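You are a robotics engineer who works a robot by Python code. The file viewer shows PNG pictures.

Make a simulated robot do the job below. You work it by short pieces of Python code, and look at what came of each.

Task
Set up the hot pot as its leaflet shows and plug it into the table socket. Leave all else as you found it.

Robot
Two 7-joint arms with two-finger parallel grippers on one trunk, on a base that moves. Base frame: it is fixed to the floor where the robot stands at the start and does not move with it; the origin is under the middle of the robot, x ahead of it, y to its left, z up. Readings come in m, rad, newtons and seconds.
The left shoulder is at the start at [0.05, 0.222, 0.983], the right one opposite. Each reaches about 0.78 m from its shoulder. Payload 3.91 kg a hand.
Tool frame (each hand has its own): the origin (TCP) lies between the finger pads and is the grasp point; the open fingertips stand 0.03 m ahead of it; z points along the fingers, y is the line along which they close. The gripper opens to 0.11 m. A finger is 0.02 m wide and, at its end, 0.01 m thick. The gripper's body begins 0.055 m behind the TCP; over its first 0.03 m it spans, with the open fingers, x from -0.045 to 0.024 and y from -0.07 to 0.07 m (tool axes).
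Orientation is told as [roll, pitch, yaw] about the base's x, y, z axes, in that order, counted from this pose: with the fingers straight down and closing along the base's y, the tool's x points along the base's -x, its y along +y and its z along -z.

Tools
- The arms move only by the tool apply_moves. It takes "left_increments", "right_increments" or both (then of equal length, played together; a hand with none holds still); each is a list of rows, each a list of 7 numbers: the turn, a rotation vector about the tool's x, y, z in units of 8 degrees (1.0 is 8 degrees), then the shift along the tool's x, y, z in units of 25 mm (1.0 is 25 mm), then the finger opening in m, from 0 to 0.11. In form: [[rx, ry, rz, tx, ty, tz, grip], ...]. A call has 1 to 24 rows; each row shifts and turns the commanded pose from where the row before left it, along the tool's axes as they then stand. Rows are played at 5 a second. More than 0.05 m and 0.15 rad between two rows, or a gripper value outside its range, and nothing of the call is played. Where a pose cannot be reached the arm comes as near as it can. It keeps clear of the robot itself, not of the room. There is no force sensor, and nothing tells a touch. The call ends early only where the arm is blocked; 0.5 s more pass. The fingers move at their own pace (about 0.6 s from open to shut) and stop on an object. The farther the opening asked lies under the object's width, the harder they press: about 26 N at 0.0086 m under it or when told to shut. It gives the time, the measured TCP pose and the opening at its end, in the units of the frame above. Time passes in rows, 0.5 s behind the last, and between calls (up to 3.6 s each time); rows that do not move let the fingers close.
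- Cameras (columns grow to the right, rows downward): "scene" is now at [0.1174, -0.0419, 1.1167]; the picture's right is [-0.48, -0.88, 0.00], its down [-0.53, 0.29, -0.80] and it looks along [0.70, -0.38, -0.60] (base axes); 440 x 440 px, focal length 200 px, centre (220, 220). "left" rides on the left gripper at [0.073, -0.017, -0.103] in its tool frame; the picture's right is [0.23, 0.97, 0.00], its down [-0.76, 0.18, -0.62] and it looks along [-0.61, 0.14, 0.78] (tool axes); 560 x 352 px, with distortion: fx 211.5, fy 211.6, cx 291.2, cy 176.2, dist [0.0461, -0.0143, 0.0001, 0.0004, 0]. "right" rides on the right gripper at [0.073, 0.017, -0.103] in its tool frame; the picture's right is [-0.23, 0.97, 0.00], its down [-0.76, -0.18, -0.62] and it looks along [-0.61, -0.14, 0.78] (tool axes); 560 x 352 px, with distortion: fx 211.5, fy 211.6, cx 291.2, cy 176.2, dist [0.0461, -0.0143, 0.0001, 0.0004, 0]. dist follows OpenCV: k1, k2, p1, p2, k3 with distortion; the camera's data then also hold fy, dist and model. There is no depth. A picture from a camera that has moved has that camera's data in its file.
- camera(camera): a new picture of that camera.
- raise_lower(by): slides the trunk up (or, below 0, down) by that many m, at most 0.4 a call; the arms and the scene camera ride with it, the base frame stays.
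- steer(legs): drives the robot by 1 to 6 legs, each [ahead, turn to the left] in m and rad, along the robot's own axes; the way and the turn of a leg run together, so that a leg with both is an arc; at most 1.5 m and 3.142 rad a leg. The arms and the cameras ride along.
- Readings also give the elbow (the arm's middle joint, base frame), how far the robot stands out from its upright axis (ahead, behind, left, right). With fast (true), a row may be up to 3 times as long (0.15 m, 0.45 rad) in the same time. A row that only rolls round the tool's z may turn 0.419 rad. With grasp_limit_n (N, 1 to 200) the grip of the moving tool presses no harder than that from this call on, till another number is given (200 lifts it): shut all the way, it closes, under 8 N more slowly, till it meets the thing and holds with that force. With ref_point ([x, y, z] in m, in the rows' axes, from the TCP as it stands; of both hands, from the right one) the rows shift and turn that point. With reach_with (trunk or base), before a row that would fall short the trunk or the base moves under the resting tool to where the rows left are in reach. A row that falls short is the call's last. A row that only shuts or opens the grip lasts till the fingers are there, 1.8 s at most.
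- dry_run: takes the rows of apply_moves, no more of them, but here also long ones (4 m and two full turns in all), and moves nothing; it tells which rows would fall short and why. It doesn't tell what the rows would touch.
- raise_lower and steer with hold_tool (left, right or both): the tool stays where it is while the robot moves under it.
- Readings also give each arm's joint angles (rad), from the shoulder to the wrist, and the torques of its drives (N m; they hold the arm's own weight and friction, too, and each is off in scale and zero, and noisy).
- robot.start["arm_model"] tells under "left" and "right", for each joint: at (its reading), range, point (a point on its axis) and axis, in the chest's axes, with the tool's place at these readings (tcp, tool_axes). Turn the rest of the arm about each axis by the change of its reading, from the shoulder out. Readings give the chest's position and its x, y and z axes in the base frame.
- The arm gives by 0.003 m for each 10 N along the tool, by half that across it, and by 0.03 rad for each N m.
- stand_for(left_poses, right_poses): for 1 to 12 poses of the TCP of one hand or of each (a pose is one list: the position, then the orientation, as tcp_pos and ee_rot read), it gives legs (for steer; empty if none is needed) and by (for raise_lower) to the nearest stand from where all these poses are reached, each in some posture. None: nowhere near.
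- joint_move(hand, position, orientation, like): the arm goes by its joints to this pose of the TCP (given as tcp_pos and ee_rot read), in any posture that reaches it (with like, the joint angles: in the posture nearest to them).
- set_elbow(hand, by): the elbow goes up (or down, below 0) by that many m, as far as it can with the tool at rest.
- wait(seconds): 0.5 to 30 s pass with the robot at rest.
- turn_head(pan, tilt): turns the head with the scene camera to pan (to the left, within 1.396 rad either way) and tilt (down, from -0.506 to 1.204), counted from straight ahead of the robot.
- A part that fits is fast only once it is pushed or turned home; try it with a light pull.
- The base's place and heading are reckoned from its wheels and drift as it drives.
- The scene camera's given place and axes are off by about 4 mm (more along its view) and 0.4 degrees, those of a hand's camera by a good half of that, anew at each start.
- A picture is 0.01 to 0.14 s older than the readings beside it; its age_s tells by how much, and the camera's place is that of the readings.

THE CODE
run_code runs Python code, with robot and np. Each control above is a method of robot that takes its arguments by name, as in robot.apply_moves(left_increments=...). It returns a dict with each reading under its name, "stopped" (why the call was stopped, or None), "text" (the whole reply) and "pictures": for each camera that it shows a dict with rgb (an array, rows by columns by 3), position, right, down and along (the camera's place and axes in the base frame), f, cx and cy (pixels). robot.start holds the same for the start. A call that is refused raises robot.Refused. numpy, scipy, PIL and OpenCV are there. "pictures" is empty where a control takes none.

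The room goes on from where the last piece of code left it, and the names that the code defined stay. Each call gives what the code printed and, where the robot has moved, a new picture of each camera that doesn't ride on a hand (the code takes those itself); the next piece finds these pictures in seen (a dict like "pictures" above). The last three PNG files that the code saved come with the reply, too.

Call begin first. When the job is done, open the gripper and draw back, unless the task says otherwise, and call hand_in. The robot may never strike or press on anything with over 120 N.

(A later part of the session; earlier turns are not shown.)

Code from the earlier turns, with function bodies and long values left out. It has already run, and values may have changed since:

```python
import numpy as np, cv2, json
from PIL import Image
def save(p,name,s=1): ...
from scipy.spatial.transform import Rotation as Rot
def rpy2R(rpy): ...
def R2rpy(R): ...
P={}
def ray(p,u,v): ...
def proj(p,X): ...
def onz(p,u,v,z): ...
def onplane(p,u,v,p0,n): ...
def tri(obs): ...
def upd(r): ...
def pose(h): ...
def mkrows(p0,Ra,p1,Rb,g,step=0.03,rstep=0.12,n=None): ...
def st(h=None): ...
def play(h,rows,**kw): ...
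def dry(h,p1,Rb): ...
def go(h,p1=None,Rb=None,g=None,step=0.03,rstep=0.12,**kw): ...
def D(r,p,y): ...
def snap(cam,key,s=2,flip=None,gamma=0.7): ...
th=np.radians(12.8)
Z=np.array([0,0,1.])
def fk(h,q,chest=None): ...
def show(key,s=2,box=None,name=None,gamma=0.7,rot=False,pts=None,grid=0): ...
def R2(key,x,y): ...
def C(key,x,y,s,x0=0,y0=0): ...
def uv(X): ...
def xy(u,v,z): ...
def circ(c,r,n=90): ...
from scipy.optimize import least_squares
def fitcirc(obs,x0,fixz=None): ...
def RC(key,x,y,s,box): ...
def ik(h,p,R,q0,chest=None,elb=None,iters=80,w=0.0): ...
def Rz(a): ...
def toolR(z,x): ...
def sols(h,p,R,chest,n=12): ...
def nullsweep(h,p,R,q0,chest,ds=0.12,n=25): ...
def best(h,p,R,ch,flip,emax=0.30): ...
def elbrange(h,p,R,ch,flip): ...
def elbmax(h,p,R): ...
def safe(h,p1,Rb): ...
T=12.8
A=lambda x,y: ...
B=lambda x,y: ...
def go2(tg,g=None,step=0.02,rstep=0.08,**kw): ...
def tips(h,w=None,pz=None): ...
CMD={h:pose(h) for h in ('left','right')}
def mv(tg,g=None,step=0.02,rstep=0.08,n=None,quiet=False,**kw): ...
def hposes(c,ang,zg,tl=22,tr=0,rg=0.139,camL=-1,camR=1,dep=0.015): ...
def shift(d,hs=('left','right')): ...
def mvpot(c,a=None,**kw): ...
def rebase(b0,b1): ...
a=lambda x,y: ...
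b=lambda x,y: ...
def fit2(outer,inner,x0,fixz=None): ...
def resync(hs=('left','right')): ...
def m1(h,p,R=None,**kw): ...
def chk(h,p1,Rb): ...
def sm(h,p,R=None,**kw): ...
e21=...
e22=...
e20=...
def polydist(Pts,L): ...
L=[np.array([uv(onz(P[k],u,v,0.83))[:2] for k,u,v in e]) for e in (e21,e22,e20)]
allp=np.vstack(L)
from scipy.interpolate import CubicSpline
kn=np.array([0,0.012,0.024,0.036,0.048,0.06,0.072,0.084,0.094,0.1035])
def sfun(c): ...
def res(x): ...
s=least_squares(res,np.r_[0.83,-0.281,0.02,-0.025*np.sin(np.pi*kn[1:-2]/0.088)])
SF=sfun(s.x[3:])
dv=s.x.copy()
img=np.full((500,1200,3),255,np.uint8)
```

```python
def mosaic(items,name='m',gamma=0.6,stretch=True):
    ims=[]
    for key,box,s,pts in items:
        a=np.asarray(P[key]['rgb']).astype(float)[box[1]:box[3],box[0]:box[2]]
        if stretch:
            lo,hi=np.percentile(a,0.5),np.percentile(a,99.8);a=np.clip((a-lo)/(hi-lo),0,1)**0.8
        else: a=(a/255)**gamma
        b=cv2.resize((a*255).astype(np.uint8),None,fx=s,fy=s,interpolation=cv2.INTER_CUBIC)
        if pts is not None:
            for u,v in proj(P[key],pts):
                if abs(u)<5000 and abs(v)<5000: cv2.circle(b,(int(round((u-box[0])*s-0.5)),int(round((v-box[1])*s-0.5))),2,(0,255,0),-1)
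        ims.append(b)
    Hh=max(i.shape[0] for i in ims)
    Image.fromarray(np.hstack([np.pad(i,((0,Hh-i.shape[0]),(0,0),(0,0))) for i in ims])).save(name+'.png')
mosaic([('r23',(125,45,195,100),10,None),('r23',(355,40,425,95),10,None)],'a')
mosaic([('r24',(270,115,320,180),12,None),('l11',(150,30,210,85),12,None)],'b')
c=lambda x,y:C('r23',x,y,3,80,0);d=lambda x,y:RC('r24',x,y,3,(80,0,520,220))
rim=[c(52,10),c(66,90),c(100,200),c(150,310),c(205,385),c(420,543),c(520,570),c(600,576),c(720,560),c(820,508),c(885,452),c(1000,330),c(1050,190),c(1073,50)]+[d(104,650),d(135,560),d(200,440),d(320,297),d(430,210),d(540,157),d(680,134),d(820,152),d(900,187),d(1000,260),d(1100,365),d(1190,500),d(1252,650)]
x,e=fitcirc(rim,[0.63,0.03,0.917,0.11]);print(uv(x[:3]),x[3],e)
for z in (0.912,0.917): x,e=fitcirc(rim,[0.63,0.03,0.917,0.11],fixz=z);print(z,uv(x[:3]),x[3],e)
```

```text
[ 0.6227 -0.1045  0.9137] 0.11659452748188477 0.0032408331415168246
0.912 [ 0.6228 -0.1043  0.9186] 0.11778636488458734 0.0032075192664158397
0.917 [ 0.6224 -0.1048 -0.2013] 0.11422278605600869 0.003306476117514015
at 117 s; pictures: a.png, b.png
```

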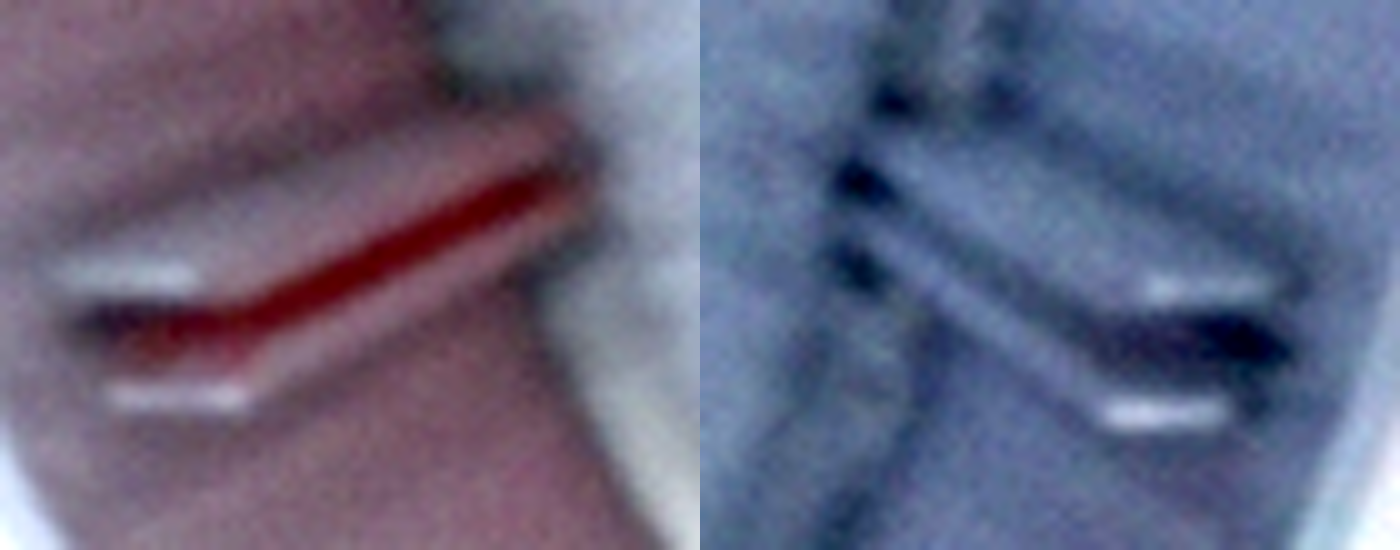

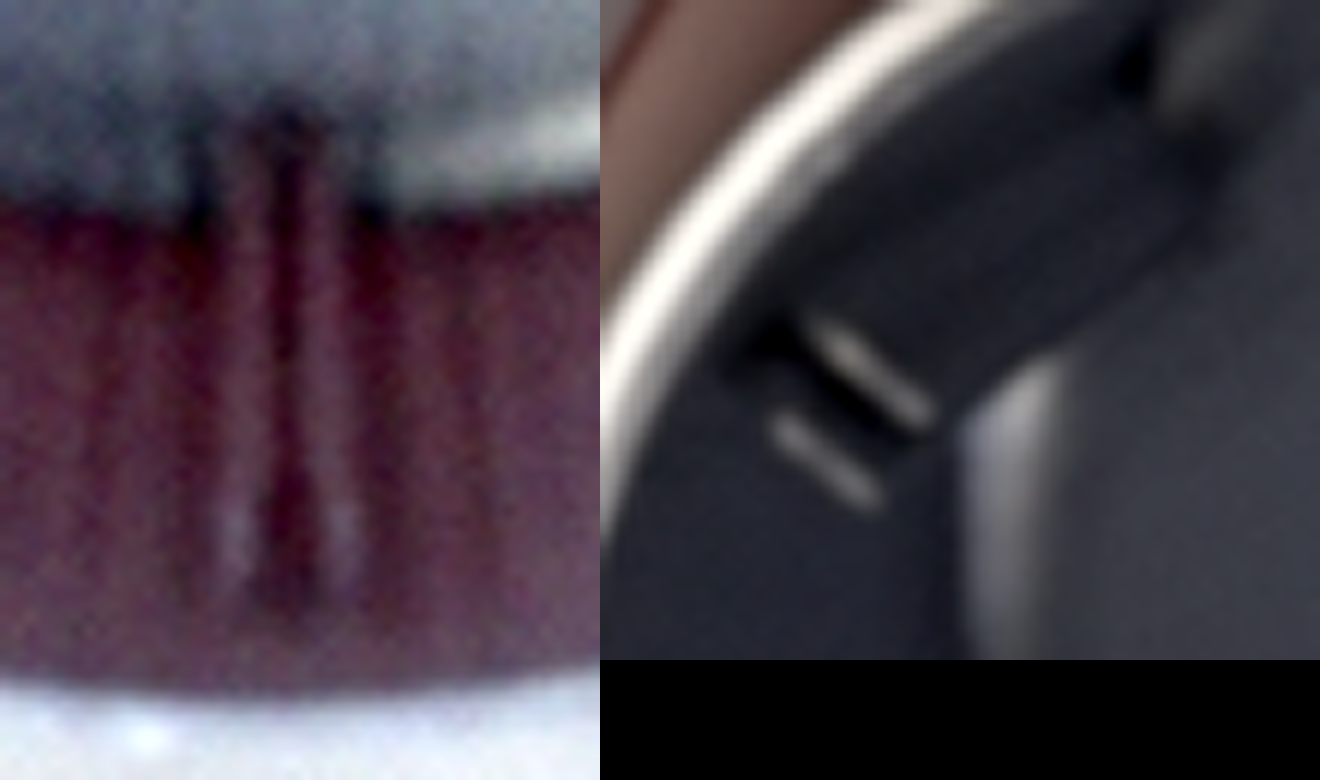

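```python
F=lambda x,y:C('r23',x,y,10,125,45);N=lambda x,y:C('r23',x-700,y,10,355,40);E=lambda x,y:C('r24',x,y,12,270,115);Lf=lambda x,y:C('l11',x-600,y,12,150,30)
for n,o in dict(farA=[F(128,271),E(237,545)],farB=[F(178,398),E(343,545)],nearA=[N(1210,290),Lf(825,462)],nearB=[N(1165,412),Lf(870,372)],nearA2=[N(1210,290),Lf(870,372)],nearB2=[N(1165,412),Lf(825,462)]).items():
    X,e=tri(o);print(n,uv(X),e)
for z in (0.90,0.905):
    print(z)
    for n,o in dict(fA0=F(60,270),fA1=F(195,272),fB0=F(105,397),fB1=F(250,398),nA0=N(1270,290),nA1=N(1150,290),nB0=N(1230,412),nB1=N(1100,412),eA=E(237,545),eB=E(343,545),lA=Lf(825,462),lB=Lf(870,372)).items(): print('  ',n,uv(onz(P[o[0]],o[1],o[2],z)))
print('bottom',[uv(onz(P[o[0]],o[1],o[2],0.829)) for o in (F(570,170),N(850,172),E(288,130))])
print([uv(P[k]['position']) for k in ('r23','r24','l11')])
```

```text
farA [ 0.7287 -0.1078  0.9021] [0.0014, 0.0014]
farB [ 0.7281 -0.0986  0.9033] [0.0015, 0.0015]
nearA [ 0.5231 -0.1114  0.9103] [0.0018, 0.0018]
nearB [ 0.5228 -0.1028  0.9097] [0.0014, 0.0014]
nearA2 [ 0.5199 -0.109   0.9009] [0.0031, 0.0031]
nearB2 [ 0.5258 -0.1054  0.9185] [0.0002, 0.0002]
0.9
   fA0 [ 0.7372 -0.107   0.9   ]
   fA1 [ 0.7265 -0.107   0.9   ]
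   fB0 [ 0.7381 -0.0973  0.9   ]
   fB1 [ 0.7262 -0.0974  0.9   ]
   nA0 [ 0.5115 -0.1096  0.9   ]
   nA1 [ 0.521  -0.1098  0.9   ]
   nB0 [ 0.5115 -0.1006  0.9   ]
   nB1 [ 0.5221 -0.1007  0.9   ]
   eA [ 0.7285 -0.1079  0.9   ]
   eB [ 0.7285 -0.0986  0.9   ]
   lA [ 0.5233 -0.1167  0.9   ]
   lB [ 0.5226 -0.1077  0.9   ]
0.905
   fA0 [ 0.7337 -0.1081  0.905 ]
   fA1 [ 0.7234 -0.1081  0.905 ]
   fB0 [ 0.7346 -0.0987  0.905 ]
   fB1 [ 0.7231 -0.0988  0.905 ]
   nA0 [ 0.514  -0.1107  0.905 ]
   nA1 [ 0.5233 -0.1108  0.905 ]
   nB0 [ 0.514  -0.1019  0.905 ]
   nB1 [ 0.5243 -0.102   0.905 ]
   eA [ 0.7251 -0.1078  0.905 ]
   eB [ 0.7251 -0.0988  0.905 ]
   lA [ 0.5241 -0.1136  0.905 ]
   lB [ 0.5234 -0.1048  0.905 ]
bottom [array([ 0.7267, -0.1017,  0.829 ]), array([ 0.5239, -0.1066,  0.829 ]), array([ 0.7231, -0.1028,  0.829 ])]
[array([ 0.6075, -0.1495,  1.0889]), array([ 0.6034, -0.1059,  1.0835]), array([0.5555, 0.0196, 1.1197])]
at 117 s; pictures: none, as the robot has not moved
```

```python
CMD['right']=(CMD['right'][0]+xy(-0.0017,-0.0006,0),CMD['right'][1])
slotF=xy(0.729,-0.1034,0.905);slotN=xy(0.519,-0.1064,0.905)
Rg=D(0,-5,T-48.9);dc=xy(0.835,-0.281,0.825)
sm('right',xy(0.72,-0.15,1.02),D(0,-3,T-10),step=0.03,rstep=0.12)
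sm('right',dc+0.12*Z,Rg,g=0.03,step=0.03,rstep=0.12)
sm('right',dc-Rg[:,2]*0.055,Rg,step=0.02)
def divpts(c,a,ztop,n=43,hl=0.105,h=0.075):
    xs=np.linspace(-hl,hl,n);q=np.stack([xs,SF(np.clip(xs,-0.1035,0.1035)),0*xs],1)@Rz(a).T+[c[0],c[1],ztop]
    return np.r_[q,q[[0,-1]]-h*Z,q[[0,-1]]-h/2*Z]
snap('right','r25');show('r25',3,box=(80,0,520,220),name='a',gamma=0.6,pts=np.r_[divpts(dc,th+dv[2],0.83),tips('right')]);st('right')
```

```text
right [ 0.72   -0.1492  1.0195] err [ 0.   0.8 -0.5] [0.2 0.3 0.1] w 0.1099 elb [ 0.54 -0.38  1.24] tq [12.85, -2.46, 5.85, -1.34, -0.02, 0.12, -0.06]
right [ 0.8333 -0.2813  0.9435] err [-1.7 -0.3 -1.5] [ 0.  -0.2  0.1] w 0.0302 elb [ 0.56 -0.37  1.17] tq [14.63, -1.93, 4.02, -1.87, 0.08, 0.02, -0.02]
right [ 0.8328 -0.2762  0.879 ] err [ 1.   1.2 -0.8] [ 0.1 -0.1  0. ] w 0.0302 elb [ 0.56 -0.37  1.14] tq [14.67, -1.01, 4.2, -1.96, -0.08, 0.14, -0.09]
right pos [ 0.8733 -0.0848  0.879 ] rpy [  0.1  -5.  -36.1] w 0.0302 q [1.698, 0.784, -2.147, 0.859, 1.883, -1.248, 1.306] tq [14.67, -1.01, 4.2, -1.96, -0.08, 0.14, -0.09] elb [0.6272, -0.232, 1.1424]
t 121.3 stopped None chest [0.1536, -0.0642, 1.1289] base [0.1551, -0.0649, 0.66]
at 121 s; pictures: scene, r25.png, a.png
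```

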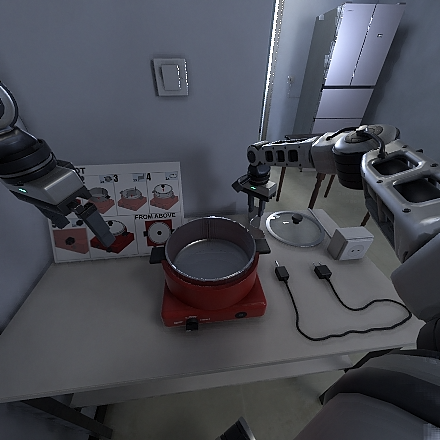

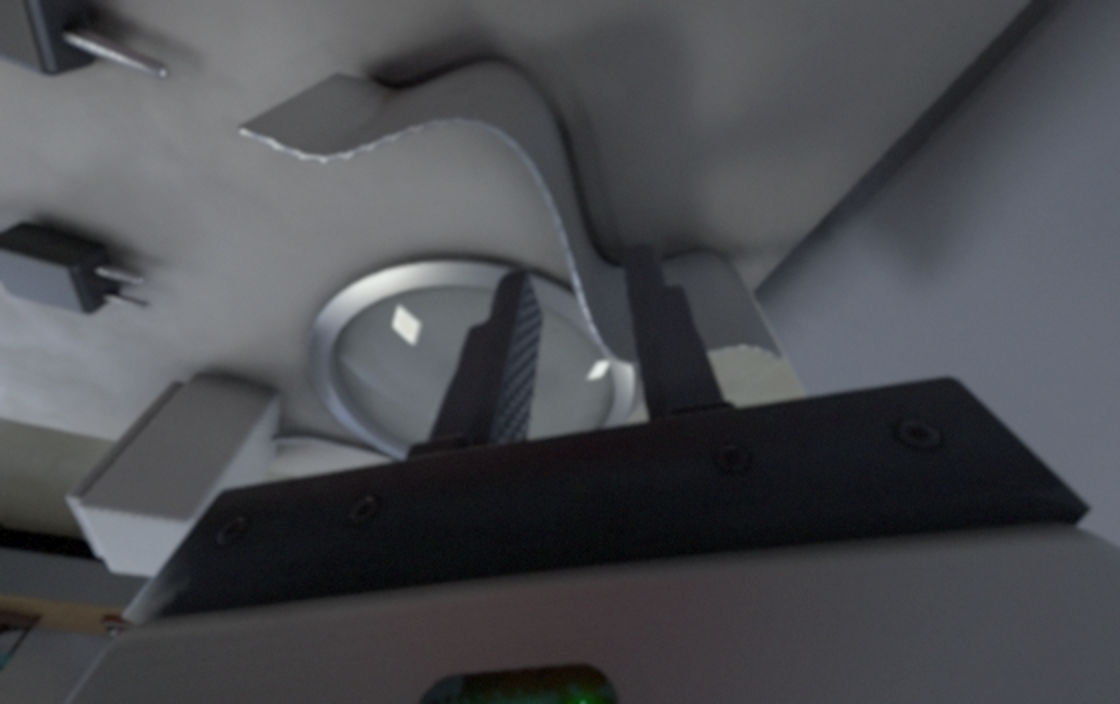

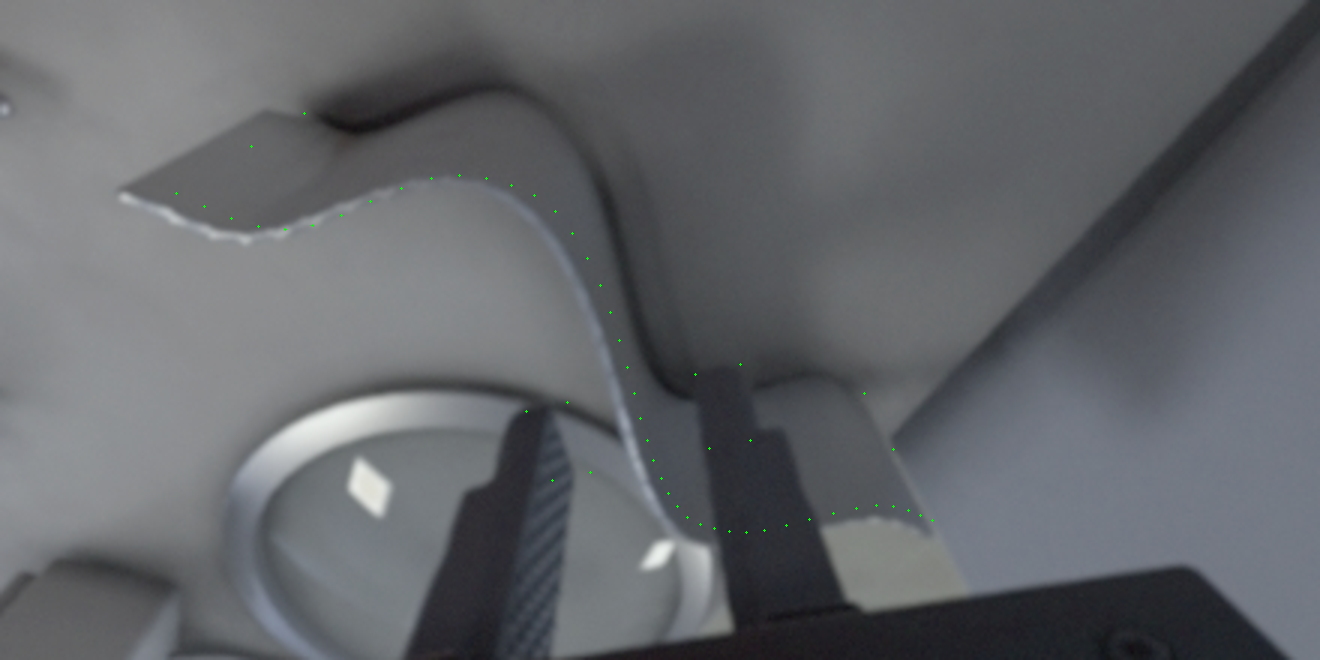

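```python
g=lambda x,y:C('r25',x,y,3,80,0)
e25=[g(x,y) for x,y in [(122,195),(172,216),(212,233),(245,238),(280,233),(325,215),(385,192),(440,181),(490,188),(530,215),(565,262),(595,330),(617,400),(640,470),(670,527),(700,544),(830,526),(875,520),(910,523)]]
corn={'nt':[g(120,194),e22[0]],'nb':[g(266,109),C('r22',1103,282,4,100,0)],'ft':[g(930,533),e22[-1],e20[-1]]}
bot25=[g(300,116),g(355,129),g(420,106),g(495,88),g(550,112),g(595,180),g(625,280),g(650,365),g(690,398),g(760,385),g(810,375)]
bot22=[C('r22',x,y,4,100,0) for x,y in [(1060,282),(1020,315),(985,375),(955,425),(910,442),(850,430),(770,400),(700,382),(660,387)]]
lidobs=[C('r22',x,y,4,100,0) for x,y in [(140,15),(210,115),(290,200),(400,283),(480,315),(570,325),(680,302),(770,240),(840,130),(880,20)]]+[C('r21',x,y,5,220,0) for x,y in [(5,185),(120,275),(225,410),(275,520),(283,610),(250,730),(170,805),(50,843)]]+[g(x,y) for x,y in [(228,520),(260,450),(340,403),(430,390),(520,400),(600,432),(250,595),(320,655)]]+[R2('r20',x,y) for x,y in [(553,460),(575,400),(640,368),(800,425),(839,510),(815,580),(735,612),(640,590),(575,530)]]+[C('r24',x,y,2) for x,y in [(47,285),(60,238),(125,220),(210,238),(290,288),(335,345),(270,417),(200,412),(130,390),(75,345)]]
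MOUNT={'right':(np.array([0.073,0.017,-0.103]),),'left':(np.array([0.073,-0.017,-0.103]),)}
def corr(p,m,e=None):
    # m: mount error in camera axes (shift 3, turn 3); e: reading error in base axes
    Rc=np.stack([p['right'],p['down'],p['along']],1);Rc=Rot.from_matrix(Rc).as_matrix();pos=np.array(p['position'])+Rc@m[:3];Rc=Rc@Rot.from_rotvec(m[3:6]).as_matrix()
    if e is not None: pos=pos+e[:3];Rc=Rot.from_rotvec(e[3:]).as_matrix()@Rc
    q=dict(p);q.update(position=pos,right=Rc[:,0],down=Rc[:,1],along=Rc[:,2]);return q
views=['r20','r21','r22','r23','r24','r25']
def curved(pc,obs,pts):
    out=[]
    for k in sorted(set(o[0] for o in obs)):
        O=np.array([o[1:] for o in obs if o[0]==k]);pp=pts[(pts-pc[k]['position'])@pc[k]['along']>0.03];Lp=proj(pc[k],pp)
        a=Lp[:-1];d=Lp[1:]-a;t=np.clip(((O[:,None]-a)*d).sum(-1)/(d*d).sum(-1),0,1);dd=O[:,None]-a-t[...,None]*d;i=np.linalg.norm(dd,axis=-1).argmin(1)
        nn=d[i]/np.linalg.norm(d[i],axis=1,keepdims=True);v=dd[np.arange(len(O)),i];out+=list(nn[:,0]*v[:,1]-nn[:,1]*v[:,0])
    return out
def ccirc(c,r): 
    x=circ(c,r,180);return np.r_[x,x[:1]]
def unpack(x):
    m=x[:6];e=x[6:42].reshape(6,6);d=x[42:55];lid=x[55:59];rm=x[59:63];return m,e,d,lid,rm
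def resb(x):
    m,e,d,lid,rm=unpack(x);pc={k:corr(P[k],m,e[i]) for i,k in enumerate(views)}
    f=sfun(d[6:]);xs=np.linspace(-0.112,0.112,113);base=np.stack([xs,f(np.clip(xs,-0.1035,0.1035)),0*xs],1)@Rz(th+d[2]).T+xy(d[0],d[1],0)
    r=curved(pc,e20+e21+e22+e25,base+d[3]*Z)+[0.4*v for v in curved(pc,bot25+bot22,base+d[4]*Z)]
    ax=Rz(th+d[2])[:,0]
    for n,(s_,z) in dict(nt=(-1,d[3]),nb=(-1,d[4]),ft=(1,d[3])).items():
        for k,u,v in corn[n]: r+=list((proj(pc[k],xy(d[0],d[1],z)+s_*d[5]*ax)[0]-[u,v])*0.7)
    r+=curved(pc,lidobs,ccirc(xy(*lid[:3]),lid[3]))+curved(pc,rim,ccirc(xy(*rm[:3]),rm[3]))
    return np.r_[np.array(r)/0.7,m[:3]/0.0025,m[3:]/0.0045,(e[:,:3]/0.0008).ravel(),(e[:,3:]/0.002).ravel()]
x0=np.r_[np.zeros(42),0.835,-0.281,0.02,0.83,0.755,0.105,dv[3:],0.81,-0.44,0.765,0.11,0.623,-0.105,0.917,0.113]
s=least_squares(resb,x0,x_scale=0.001,loss='soft_l1');m,e,d,lid,rm=unpack(s.x)
cov=np.linalg.inv(s.jac.T@s.jac);sd=np.sqrt(np.diag(cov))
print('rms',np.sqrt((s.fun[:-42]**2).mean())*0.7,'mount',m,sd[:6]);print(e);print('div',d,sd[42:48]);print('lid',lid,'rim',rm)
```

```text
Traceback (most recent call last):
  File "code53", line 36, in <module>
    s=least_squares(resb,x0,x_scale=0.001,loss='soft_l1');m,e,d,lid,rm=unpack(s.x)
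  File "code53", line 29, in resb
    r=curved(pc,e20+e21+e22+e25,base+d[3]*Z)+[0.4*v for v in curved(pc,bot25+bot22,base+d[4]*Z)]
      ~~~~~~^^^^^^^^^^^^^^^^^^^^^^^^^^^^^^^^
  File "code53", line 19, in curved
    a=Lp[:-1];d=Lp[1:]-a;t=np.clip(((O[:,None]-a)*d).sum(-1)/(d*d).sum(-1),0,1);dd=O[:,None]-a-t[...,None]*d;i=np.linalg.norm(dd,axis=-1).argmin(1)
                                                                                                               ~~~~~~~~~~~~~~~~~~~~~~~~~~~~~~~~~^^^
ValueError: attempt to get argmin of an empty sequence
at 121 s; pictures: none, as the robot has not moved
```

```python
s=least_squares(lambda y:resb(x0+y*0.001),np.zeros(len(x0)),loss='soft_l1',diff_step=None,max_nfev=60);xs_=x0+s.x*0.001;m,e,d,lid,rm=unpack(xs_)
cov=np.linalg.inv(s.jac.T@s.jac);sd=np.sqrt(np.diag(cov))*0.001
print('rms',np.sqrt((s.fun[:-42]**2).mean())*0.7,'mount',m,sd[:6]);print(e);print('div',d,sd[42:48]);print('lid',lid,'rim',rm)
```

```text
rms 0.9717461211684412 mount [ 0.0005  0.0019  0.001  -0.0079 -0.0004 -0.0024] [0.001  0.0023 0.0023 0.0043 0.0032 0.0036]
[[-0.     -0.0006 -0.0001  0.0005 -0.0008  0.0002]
 [-0.0007  0.0006 -0.0001  0.0005  0.002   0.0001]
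 [-0.0001  0.0003  0.0007  0.0003 -0.0008  0.001 ]
 [ 0.0004  0.0001  0.0004  0.0003 -0.0002 -0.0001]
 [-0.0004 -0.0002 -0.0002 -0.0001  0.0003 -0.0001]
 [ 0.0012 -0.0003 -0.0006 -0.0016 -0.0002 -0.0006]]
div [ 0.832  -0.2819  0.024   0.8439  0.7672  0.1023 -0.0139 -0.0253 -0.0316
 -0.0304 -0.0223 -0.0098 -0.0012] [0.0009 0.0009 0.0049 0.0035 0.0043 0.0011]
lid [ 0.8432 -0.4465  0.7732  0.112 ] rim [ 0.6215 -0.1046  0.9333  0.1043]
at 121 s; pictures: none, as the robot has not moved
```

```python
dc=xy(0.8315,-0.2825,0.828)
m1('right',dc-Rg[:,2]*0.05,Rg)
m1('right',dc-Rg[:,2]*0.025,Rg,step=0.01)
snap('right','r26')
m1('right',dc,Rg,step=0.01)
snap('right','r27')
show('r26',3,box=(60,0,500,220),name='a',gamma=0.6,pts=np.r_[divpts(dc,th+0.024,0.835),tips('right')])
show('r27',3,box=(60,0,500,220),name='b',gamma=0.6,pts=np.r_[divpts(dc,th+0.024,0.835),tips('right')])
```

```text
right [ 0.8301 -0.2778  0.877 ] err [ 1.4  1.4 -0.8] [ 0.1 -0.1  0. ] w 0.0302 elb [ 0.56 -0.37  1.15] tq [15.35, -0.6, 3.61, -1.16, -0.13, 0.13, 0.0]
right [ 0.8292 -0.2806  0.8519] err [-0.8  0.3 -1. ] [ 0.1 -0.1  0. ] w 0.0302 elb [ 0.56 -0.36  1.13] tq [14.83, -0.48, 3.94, -1.64, -0.09, 0.1, 0.0]
right [ 0.8313 -0.2824  0.8275] err [-0.2  0.1 -0.5] [0. 0. 0.] w 0.0302 elb [ 0.56 -0.36  1.12] tq [15.0, 0.11, 3.49, -1.38, -0.04, 0.21, -0.02]
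at 124 s; pictures: scene, r27.png, a.png, b.png
```

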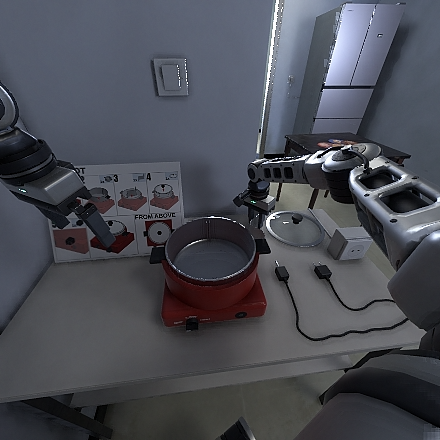

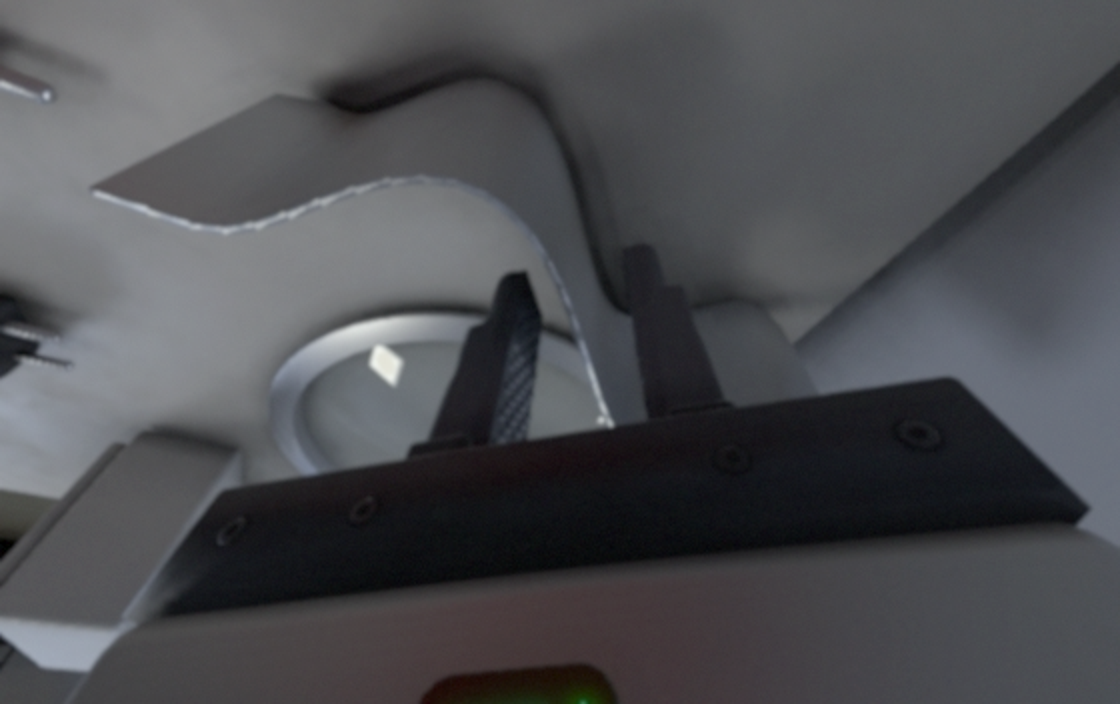

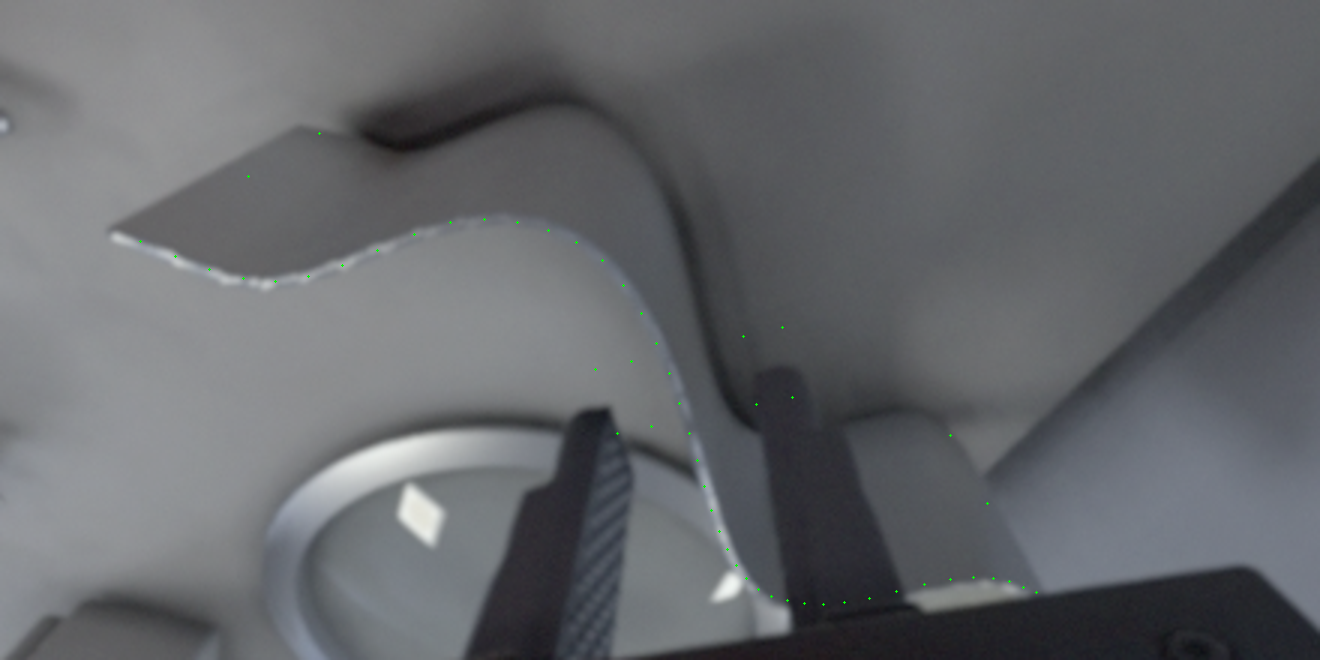

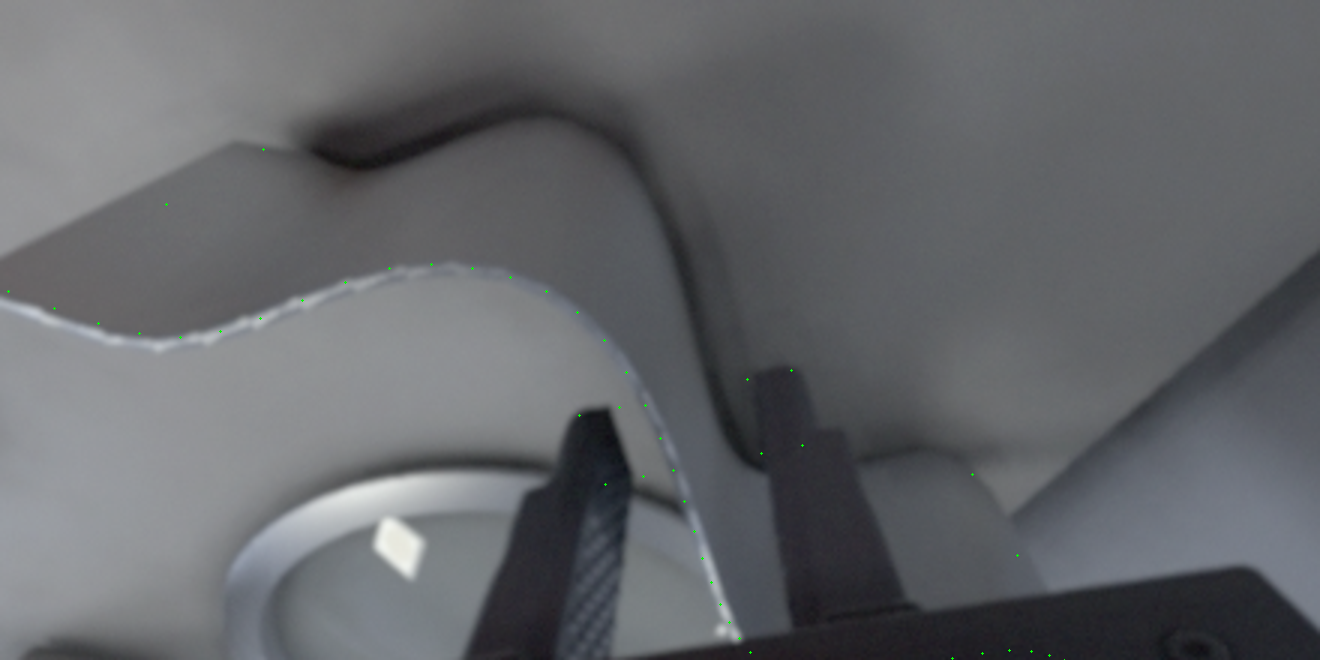

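```python
CAMT={}
for h,k in (('left','l0'),('right','r0')):
    p=np.array(robot.start[h+'_tcp_pos']);R=rpy2R(robot.start[h+'_ee_rot']);q=P[k]
    Rc=R.T@np.stack([q['right'],q['down'],q['along']],1);print(h,R.T@(q['position']-p),Rc.T)
    CAMT[h]=(MOUNT[h][0],Rot.from_matrix(Rc).as_matrix())
def camat(h,ps,base):
    q=dict(base);Rc=ps[1]@CAMT[h][1];q.update(position=ps[0]+ps[1]@CAMT[h][0],right=Rc[:,0],down=Rc[:,1],along=Rc[:,2]);return q
def snapc(h,key):
    p=robot.camera(camera=h)['pictures'][h];P[key+'m']=p;P[key]=camat(h,CMD[h],p);P[key]['tool']=CMD[h];return P[key]
P['r25c']=camat('right',(xy(0.835,-0.281,0.825)-Rg[:,2]*0.055,Rg),P['r25']);P['r26c']=camat('right',(dc-Rg[:,2]*0.025,Rg),P['r26']);P['r27c']=camat('right',(dc,Rg),P['r27'])
for k in ('r25','r26','r27'): print(k,uv(P[k]['position']-P[k+'c']['position']))
for n,o in dict(nt=[C('r25c',120,194,3,80),C('r26c',109,233,3,60),C('r27c',90,189,2)],nb=[C('r25c',266,109,3,80),C('r26c',300,125,3,60),C('r27c',237,141,3,60)]).items():
    X,e=tri(o);print(n,uv(X),e)
m1('right',dc,Rg,g=0.008,n=2)
m1('right',dc,Rg,g=0.0,n=1)
snapc('right','r28')
m1('right',dc+0.03*Z,Rg,step=0.01)
snapc('right','r29')
show('r28',2.5,box=(20,0,460,220),name='a',gamma=0.6)
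show('r29',2.5,box=(20,0,460,220),name='b',gamma=0.6)
```

```text
left [ 0.0723 -0.0169 -0.1043] [[ 0.2276  0.9737  0.    ]
 [-0.7612  0.1779 -0.6237]
 [-0.6073  0.1421  0.7817]]
right [ 0.0731  0.0183 -0.1018] [[-0.2264  0.974   0.002 ]
 [-0.7625 -0.176  -0.6226]
 [-0.606  -0.1425  0.7826]]
r25 [-0.0008  0.0008 -0.0001]
r26 [-0.0016  0.0014  0.0006]
r27 [-0.0008  0.0015  0.0002]
nt [ 0.726  -0.2834  0.8408] [0.0006, 0.0009, 0.0003]
nb [ 0.7248 -0.2843  0.7667] [0.0008, 0.0009, 0.0003]
right [ 0.8311 -0.2822  0.8275] err [-0.4  0.3 -0.5] [ 0.1 -0.1  0. ] w 0.0086 elb [ 0.56 -0.36  1.12] tq [14.84, 0.47, 3.4, -1.37, -0.08, 0.1, -0.05]
right [ 0.8311 -0.2822  0.8275] err [-0.4  0.3 -0.5] [-0.1 -0.   0.1] w 0.0019 elb [ 0.56 -0.36  1.12] tq [15.33, 0.1, 3.46, -1.54, -0.1, 0.16, -0.02]
right [ 0.8298 -0.2813  0.8593] err [-1.7  1.2  1.3] [ 0.  -0.1  0.1] w 0.002 elb [ 0.56 -0.37  1.13] tq [16.37, -0.06, 3.93, -1.34, -0.14, 0.04, -0.03]
at 127 s; pictures: scene, a.png, b.png
```

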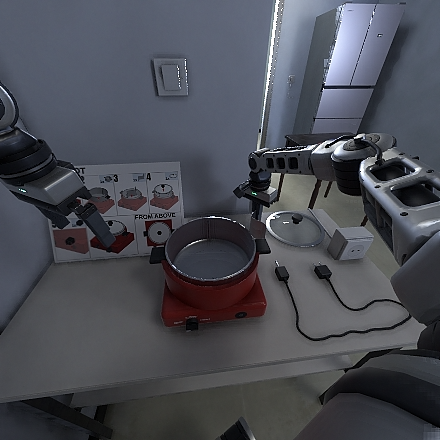

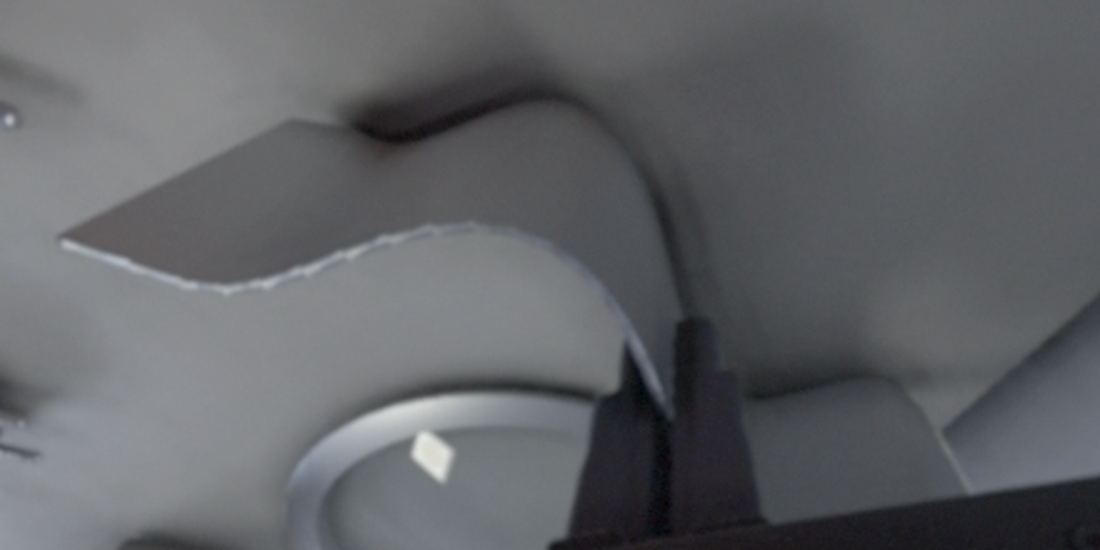

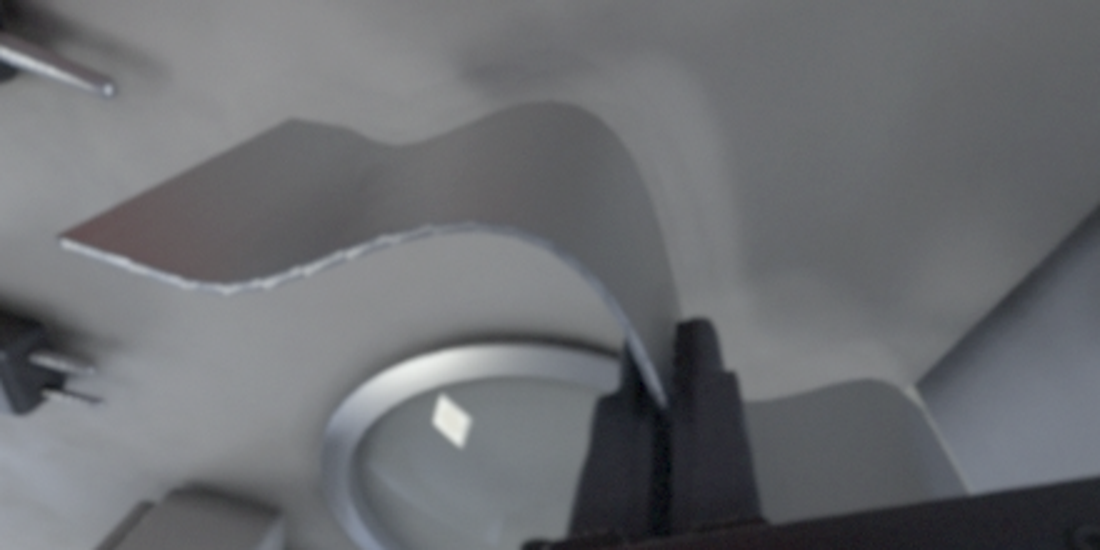

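```python
m1('right',dc+0.21*Z,Rg,step=0.02)
Ri=Rz(np.radians(-0.4))@Rg
sm('right',xy(0.623,-0.105,1.038),Ri,step=0.02)
snapc('right','r30')
m1('right',xy(0.623,-0.105,1.008),Ri,step=0.01)
snapc('right','r31');snap('scene','s22')
show('r30',3,box=(20,0,460,220),name='a',gamma=0.6,pts=[slotF,slotN])
show('r31',3,box=(20,0,460,220),name='b',gamma=0.6,pts=[slotF,slotN])
show('s22',7,box=(135,150,290,310),name='c')
```

```text
right [ 0.833  -0.2821  1.0403] err [1.5 0.4 2.3] [ 0.  -0.1  0.1] w 0.002 elb [ 0.55 -0.36  1.21] tq [15.64, -2.84, 4.12, -1.11, -0.13, 0.11, 0.02]
right [ 0.6223 -0.1036  1.0378] err [-0.7  1.4 -0.2] [ 0.  -0.1 -0.1] w 0.002 elb [ 0.53 -0.37  1.26] tq [12.39, -1.41, 6.27, -1.93, 0.01, -0.01, -0.12]
right [ 0.6225 -0.1047  1.0089] err [-0.5  0.3  0.9] [-0.  -0.  -0.1] w 0.002 elb [ 0.54 -0.36  1.24] tq [13.29, -1.05, 6.45, -1.4, -0.12, 0.06, -0.02]
at 133 s; pictures: scene, a.png, b.png, c.png
```

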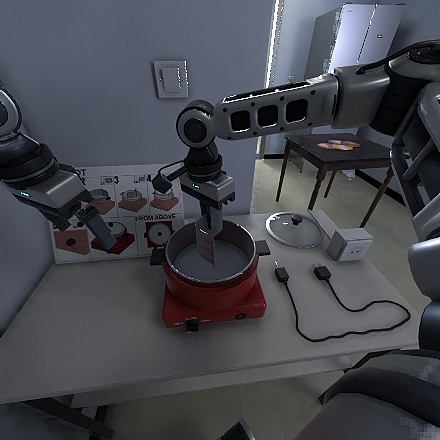

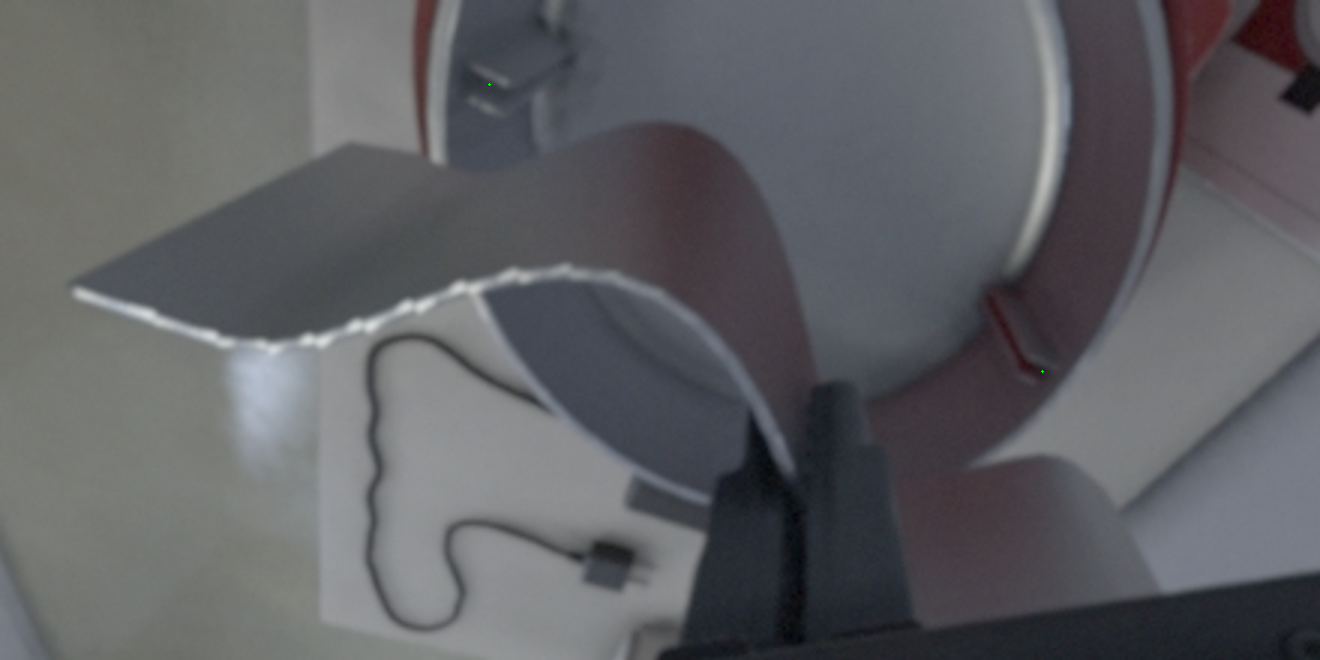

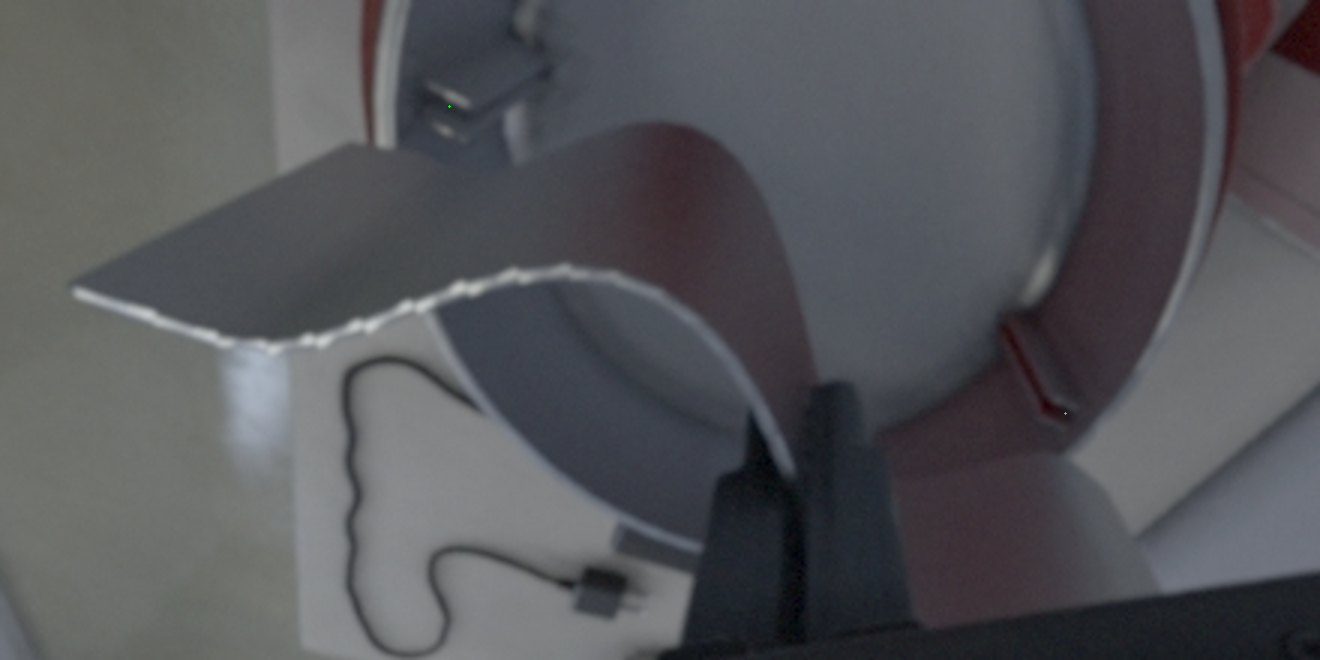

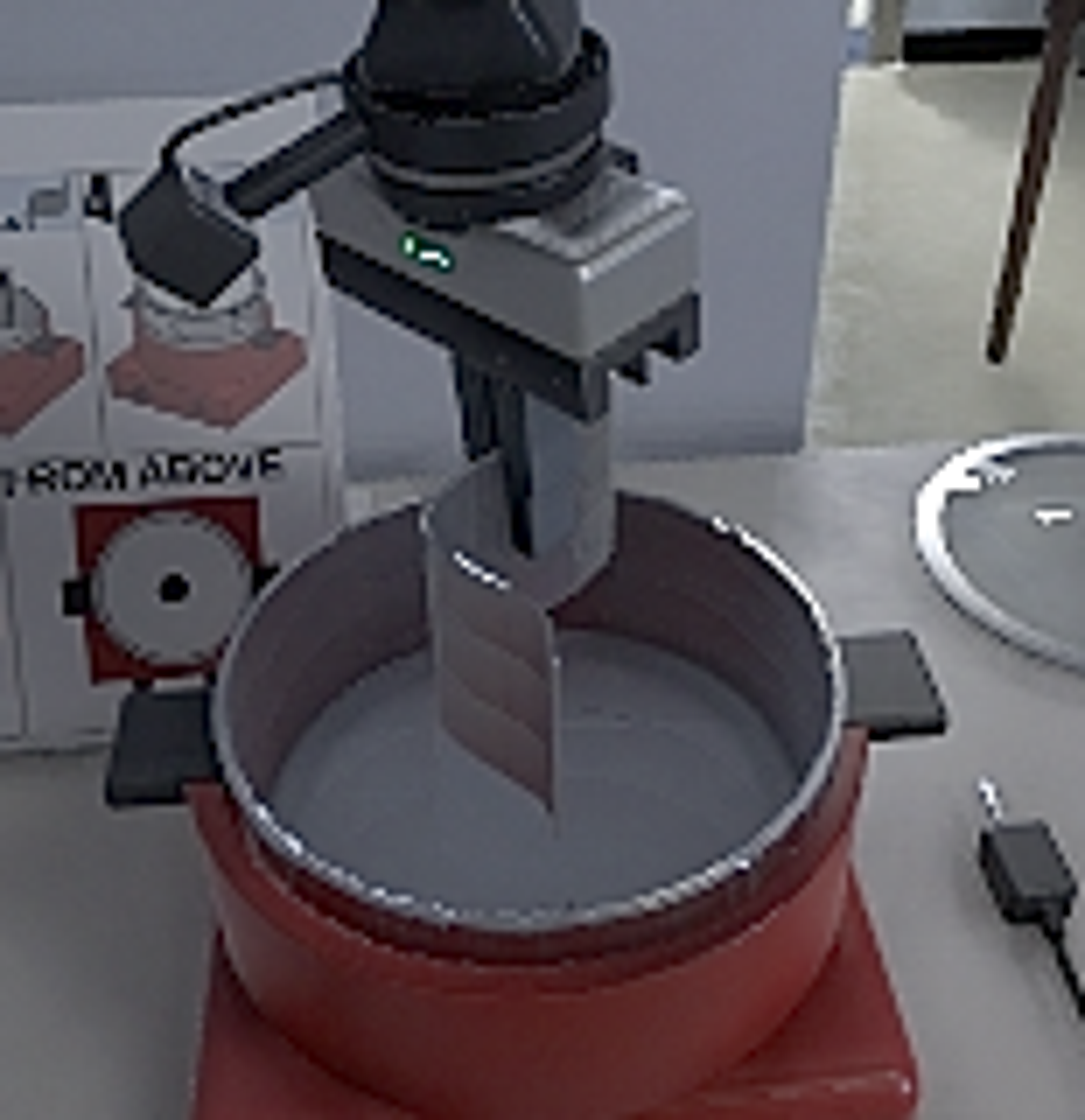

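```python
m1('right',xy(0.623,-0.105,0.995),Ri,step=0.01)
snapc('right','r32')
mosaic([(k,(120,10,200,70),6,None) for k in ('r30','r31','r32')],'a')
mosaic([(k,(340,90,420,190),6,None) for k in ('r30','r31','r32')],'b')
snap('left','l14');show('l14',2,rot=True)
```

```text
right [ 0.6224 -0.1037  0.9951] err [-0.6  1.3  0.1] [-0.  -0.  -0.1] w 0.002 elb [ 0.54 -0.37  1.24] tq [12.85, -1.07, 5.85, -1.37, -0.04, 0.07, -0.04]
at 134 s; pictures: scene, a.png, b.png, l14.png
```

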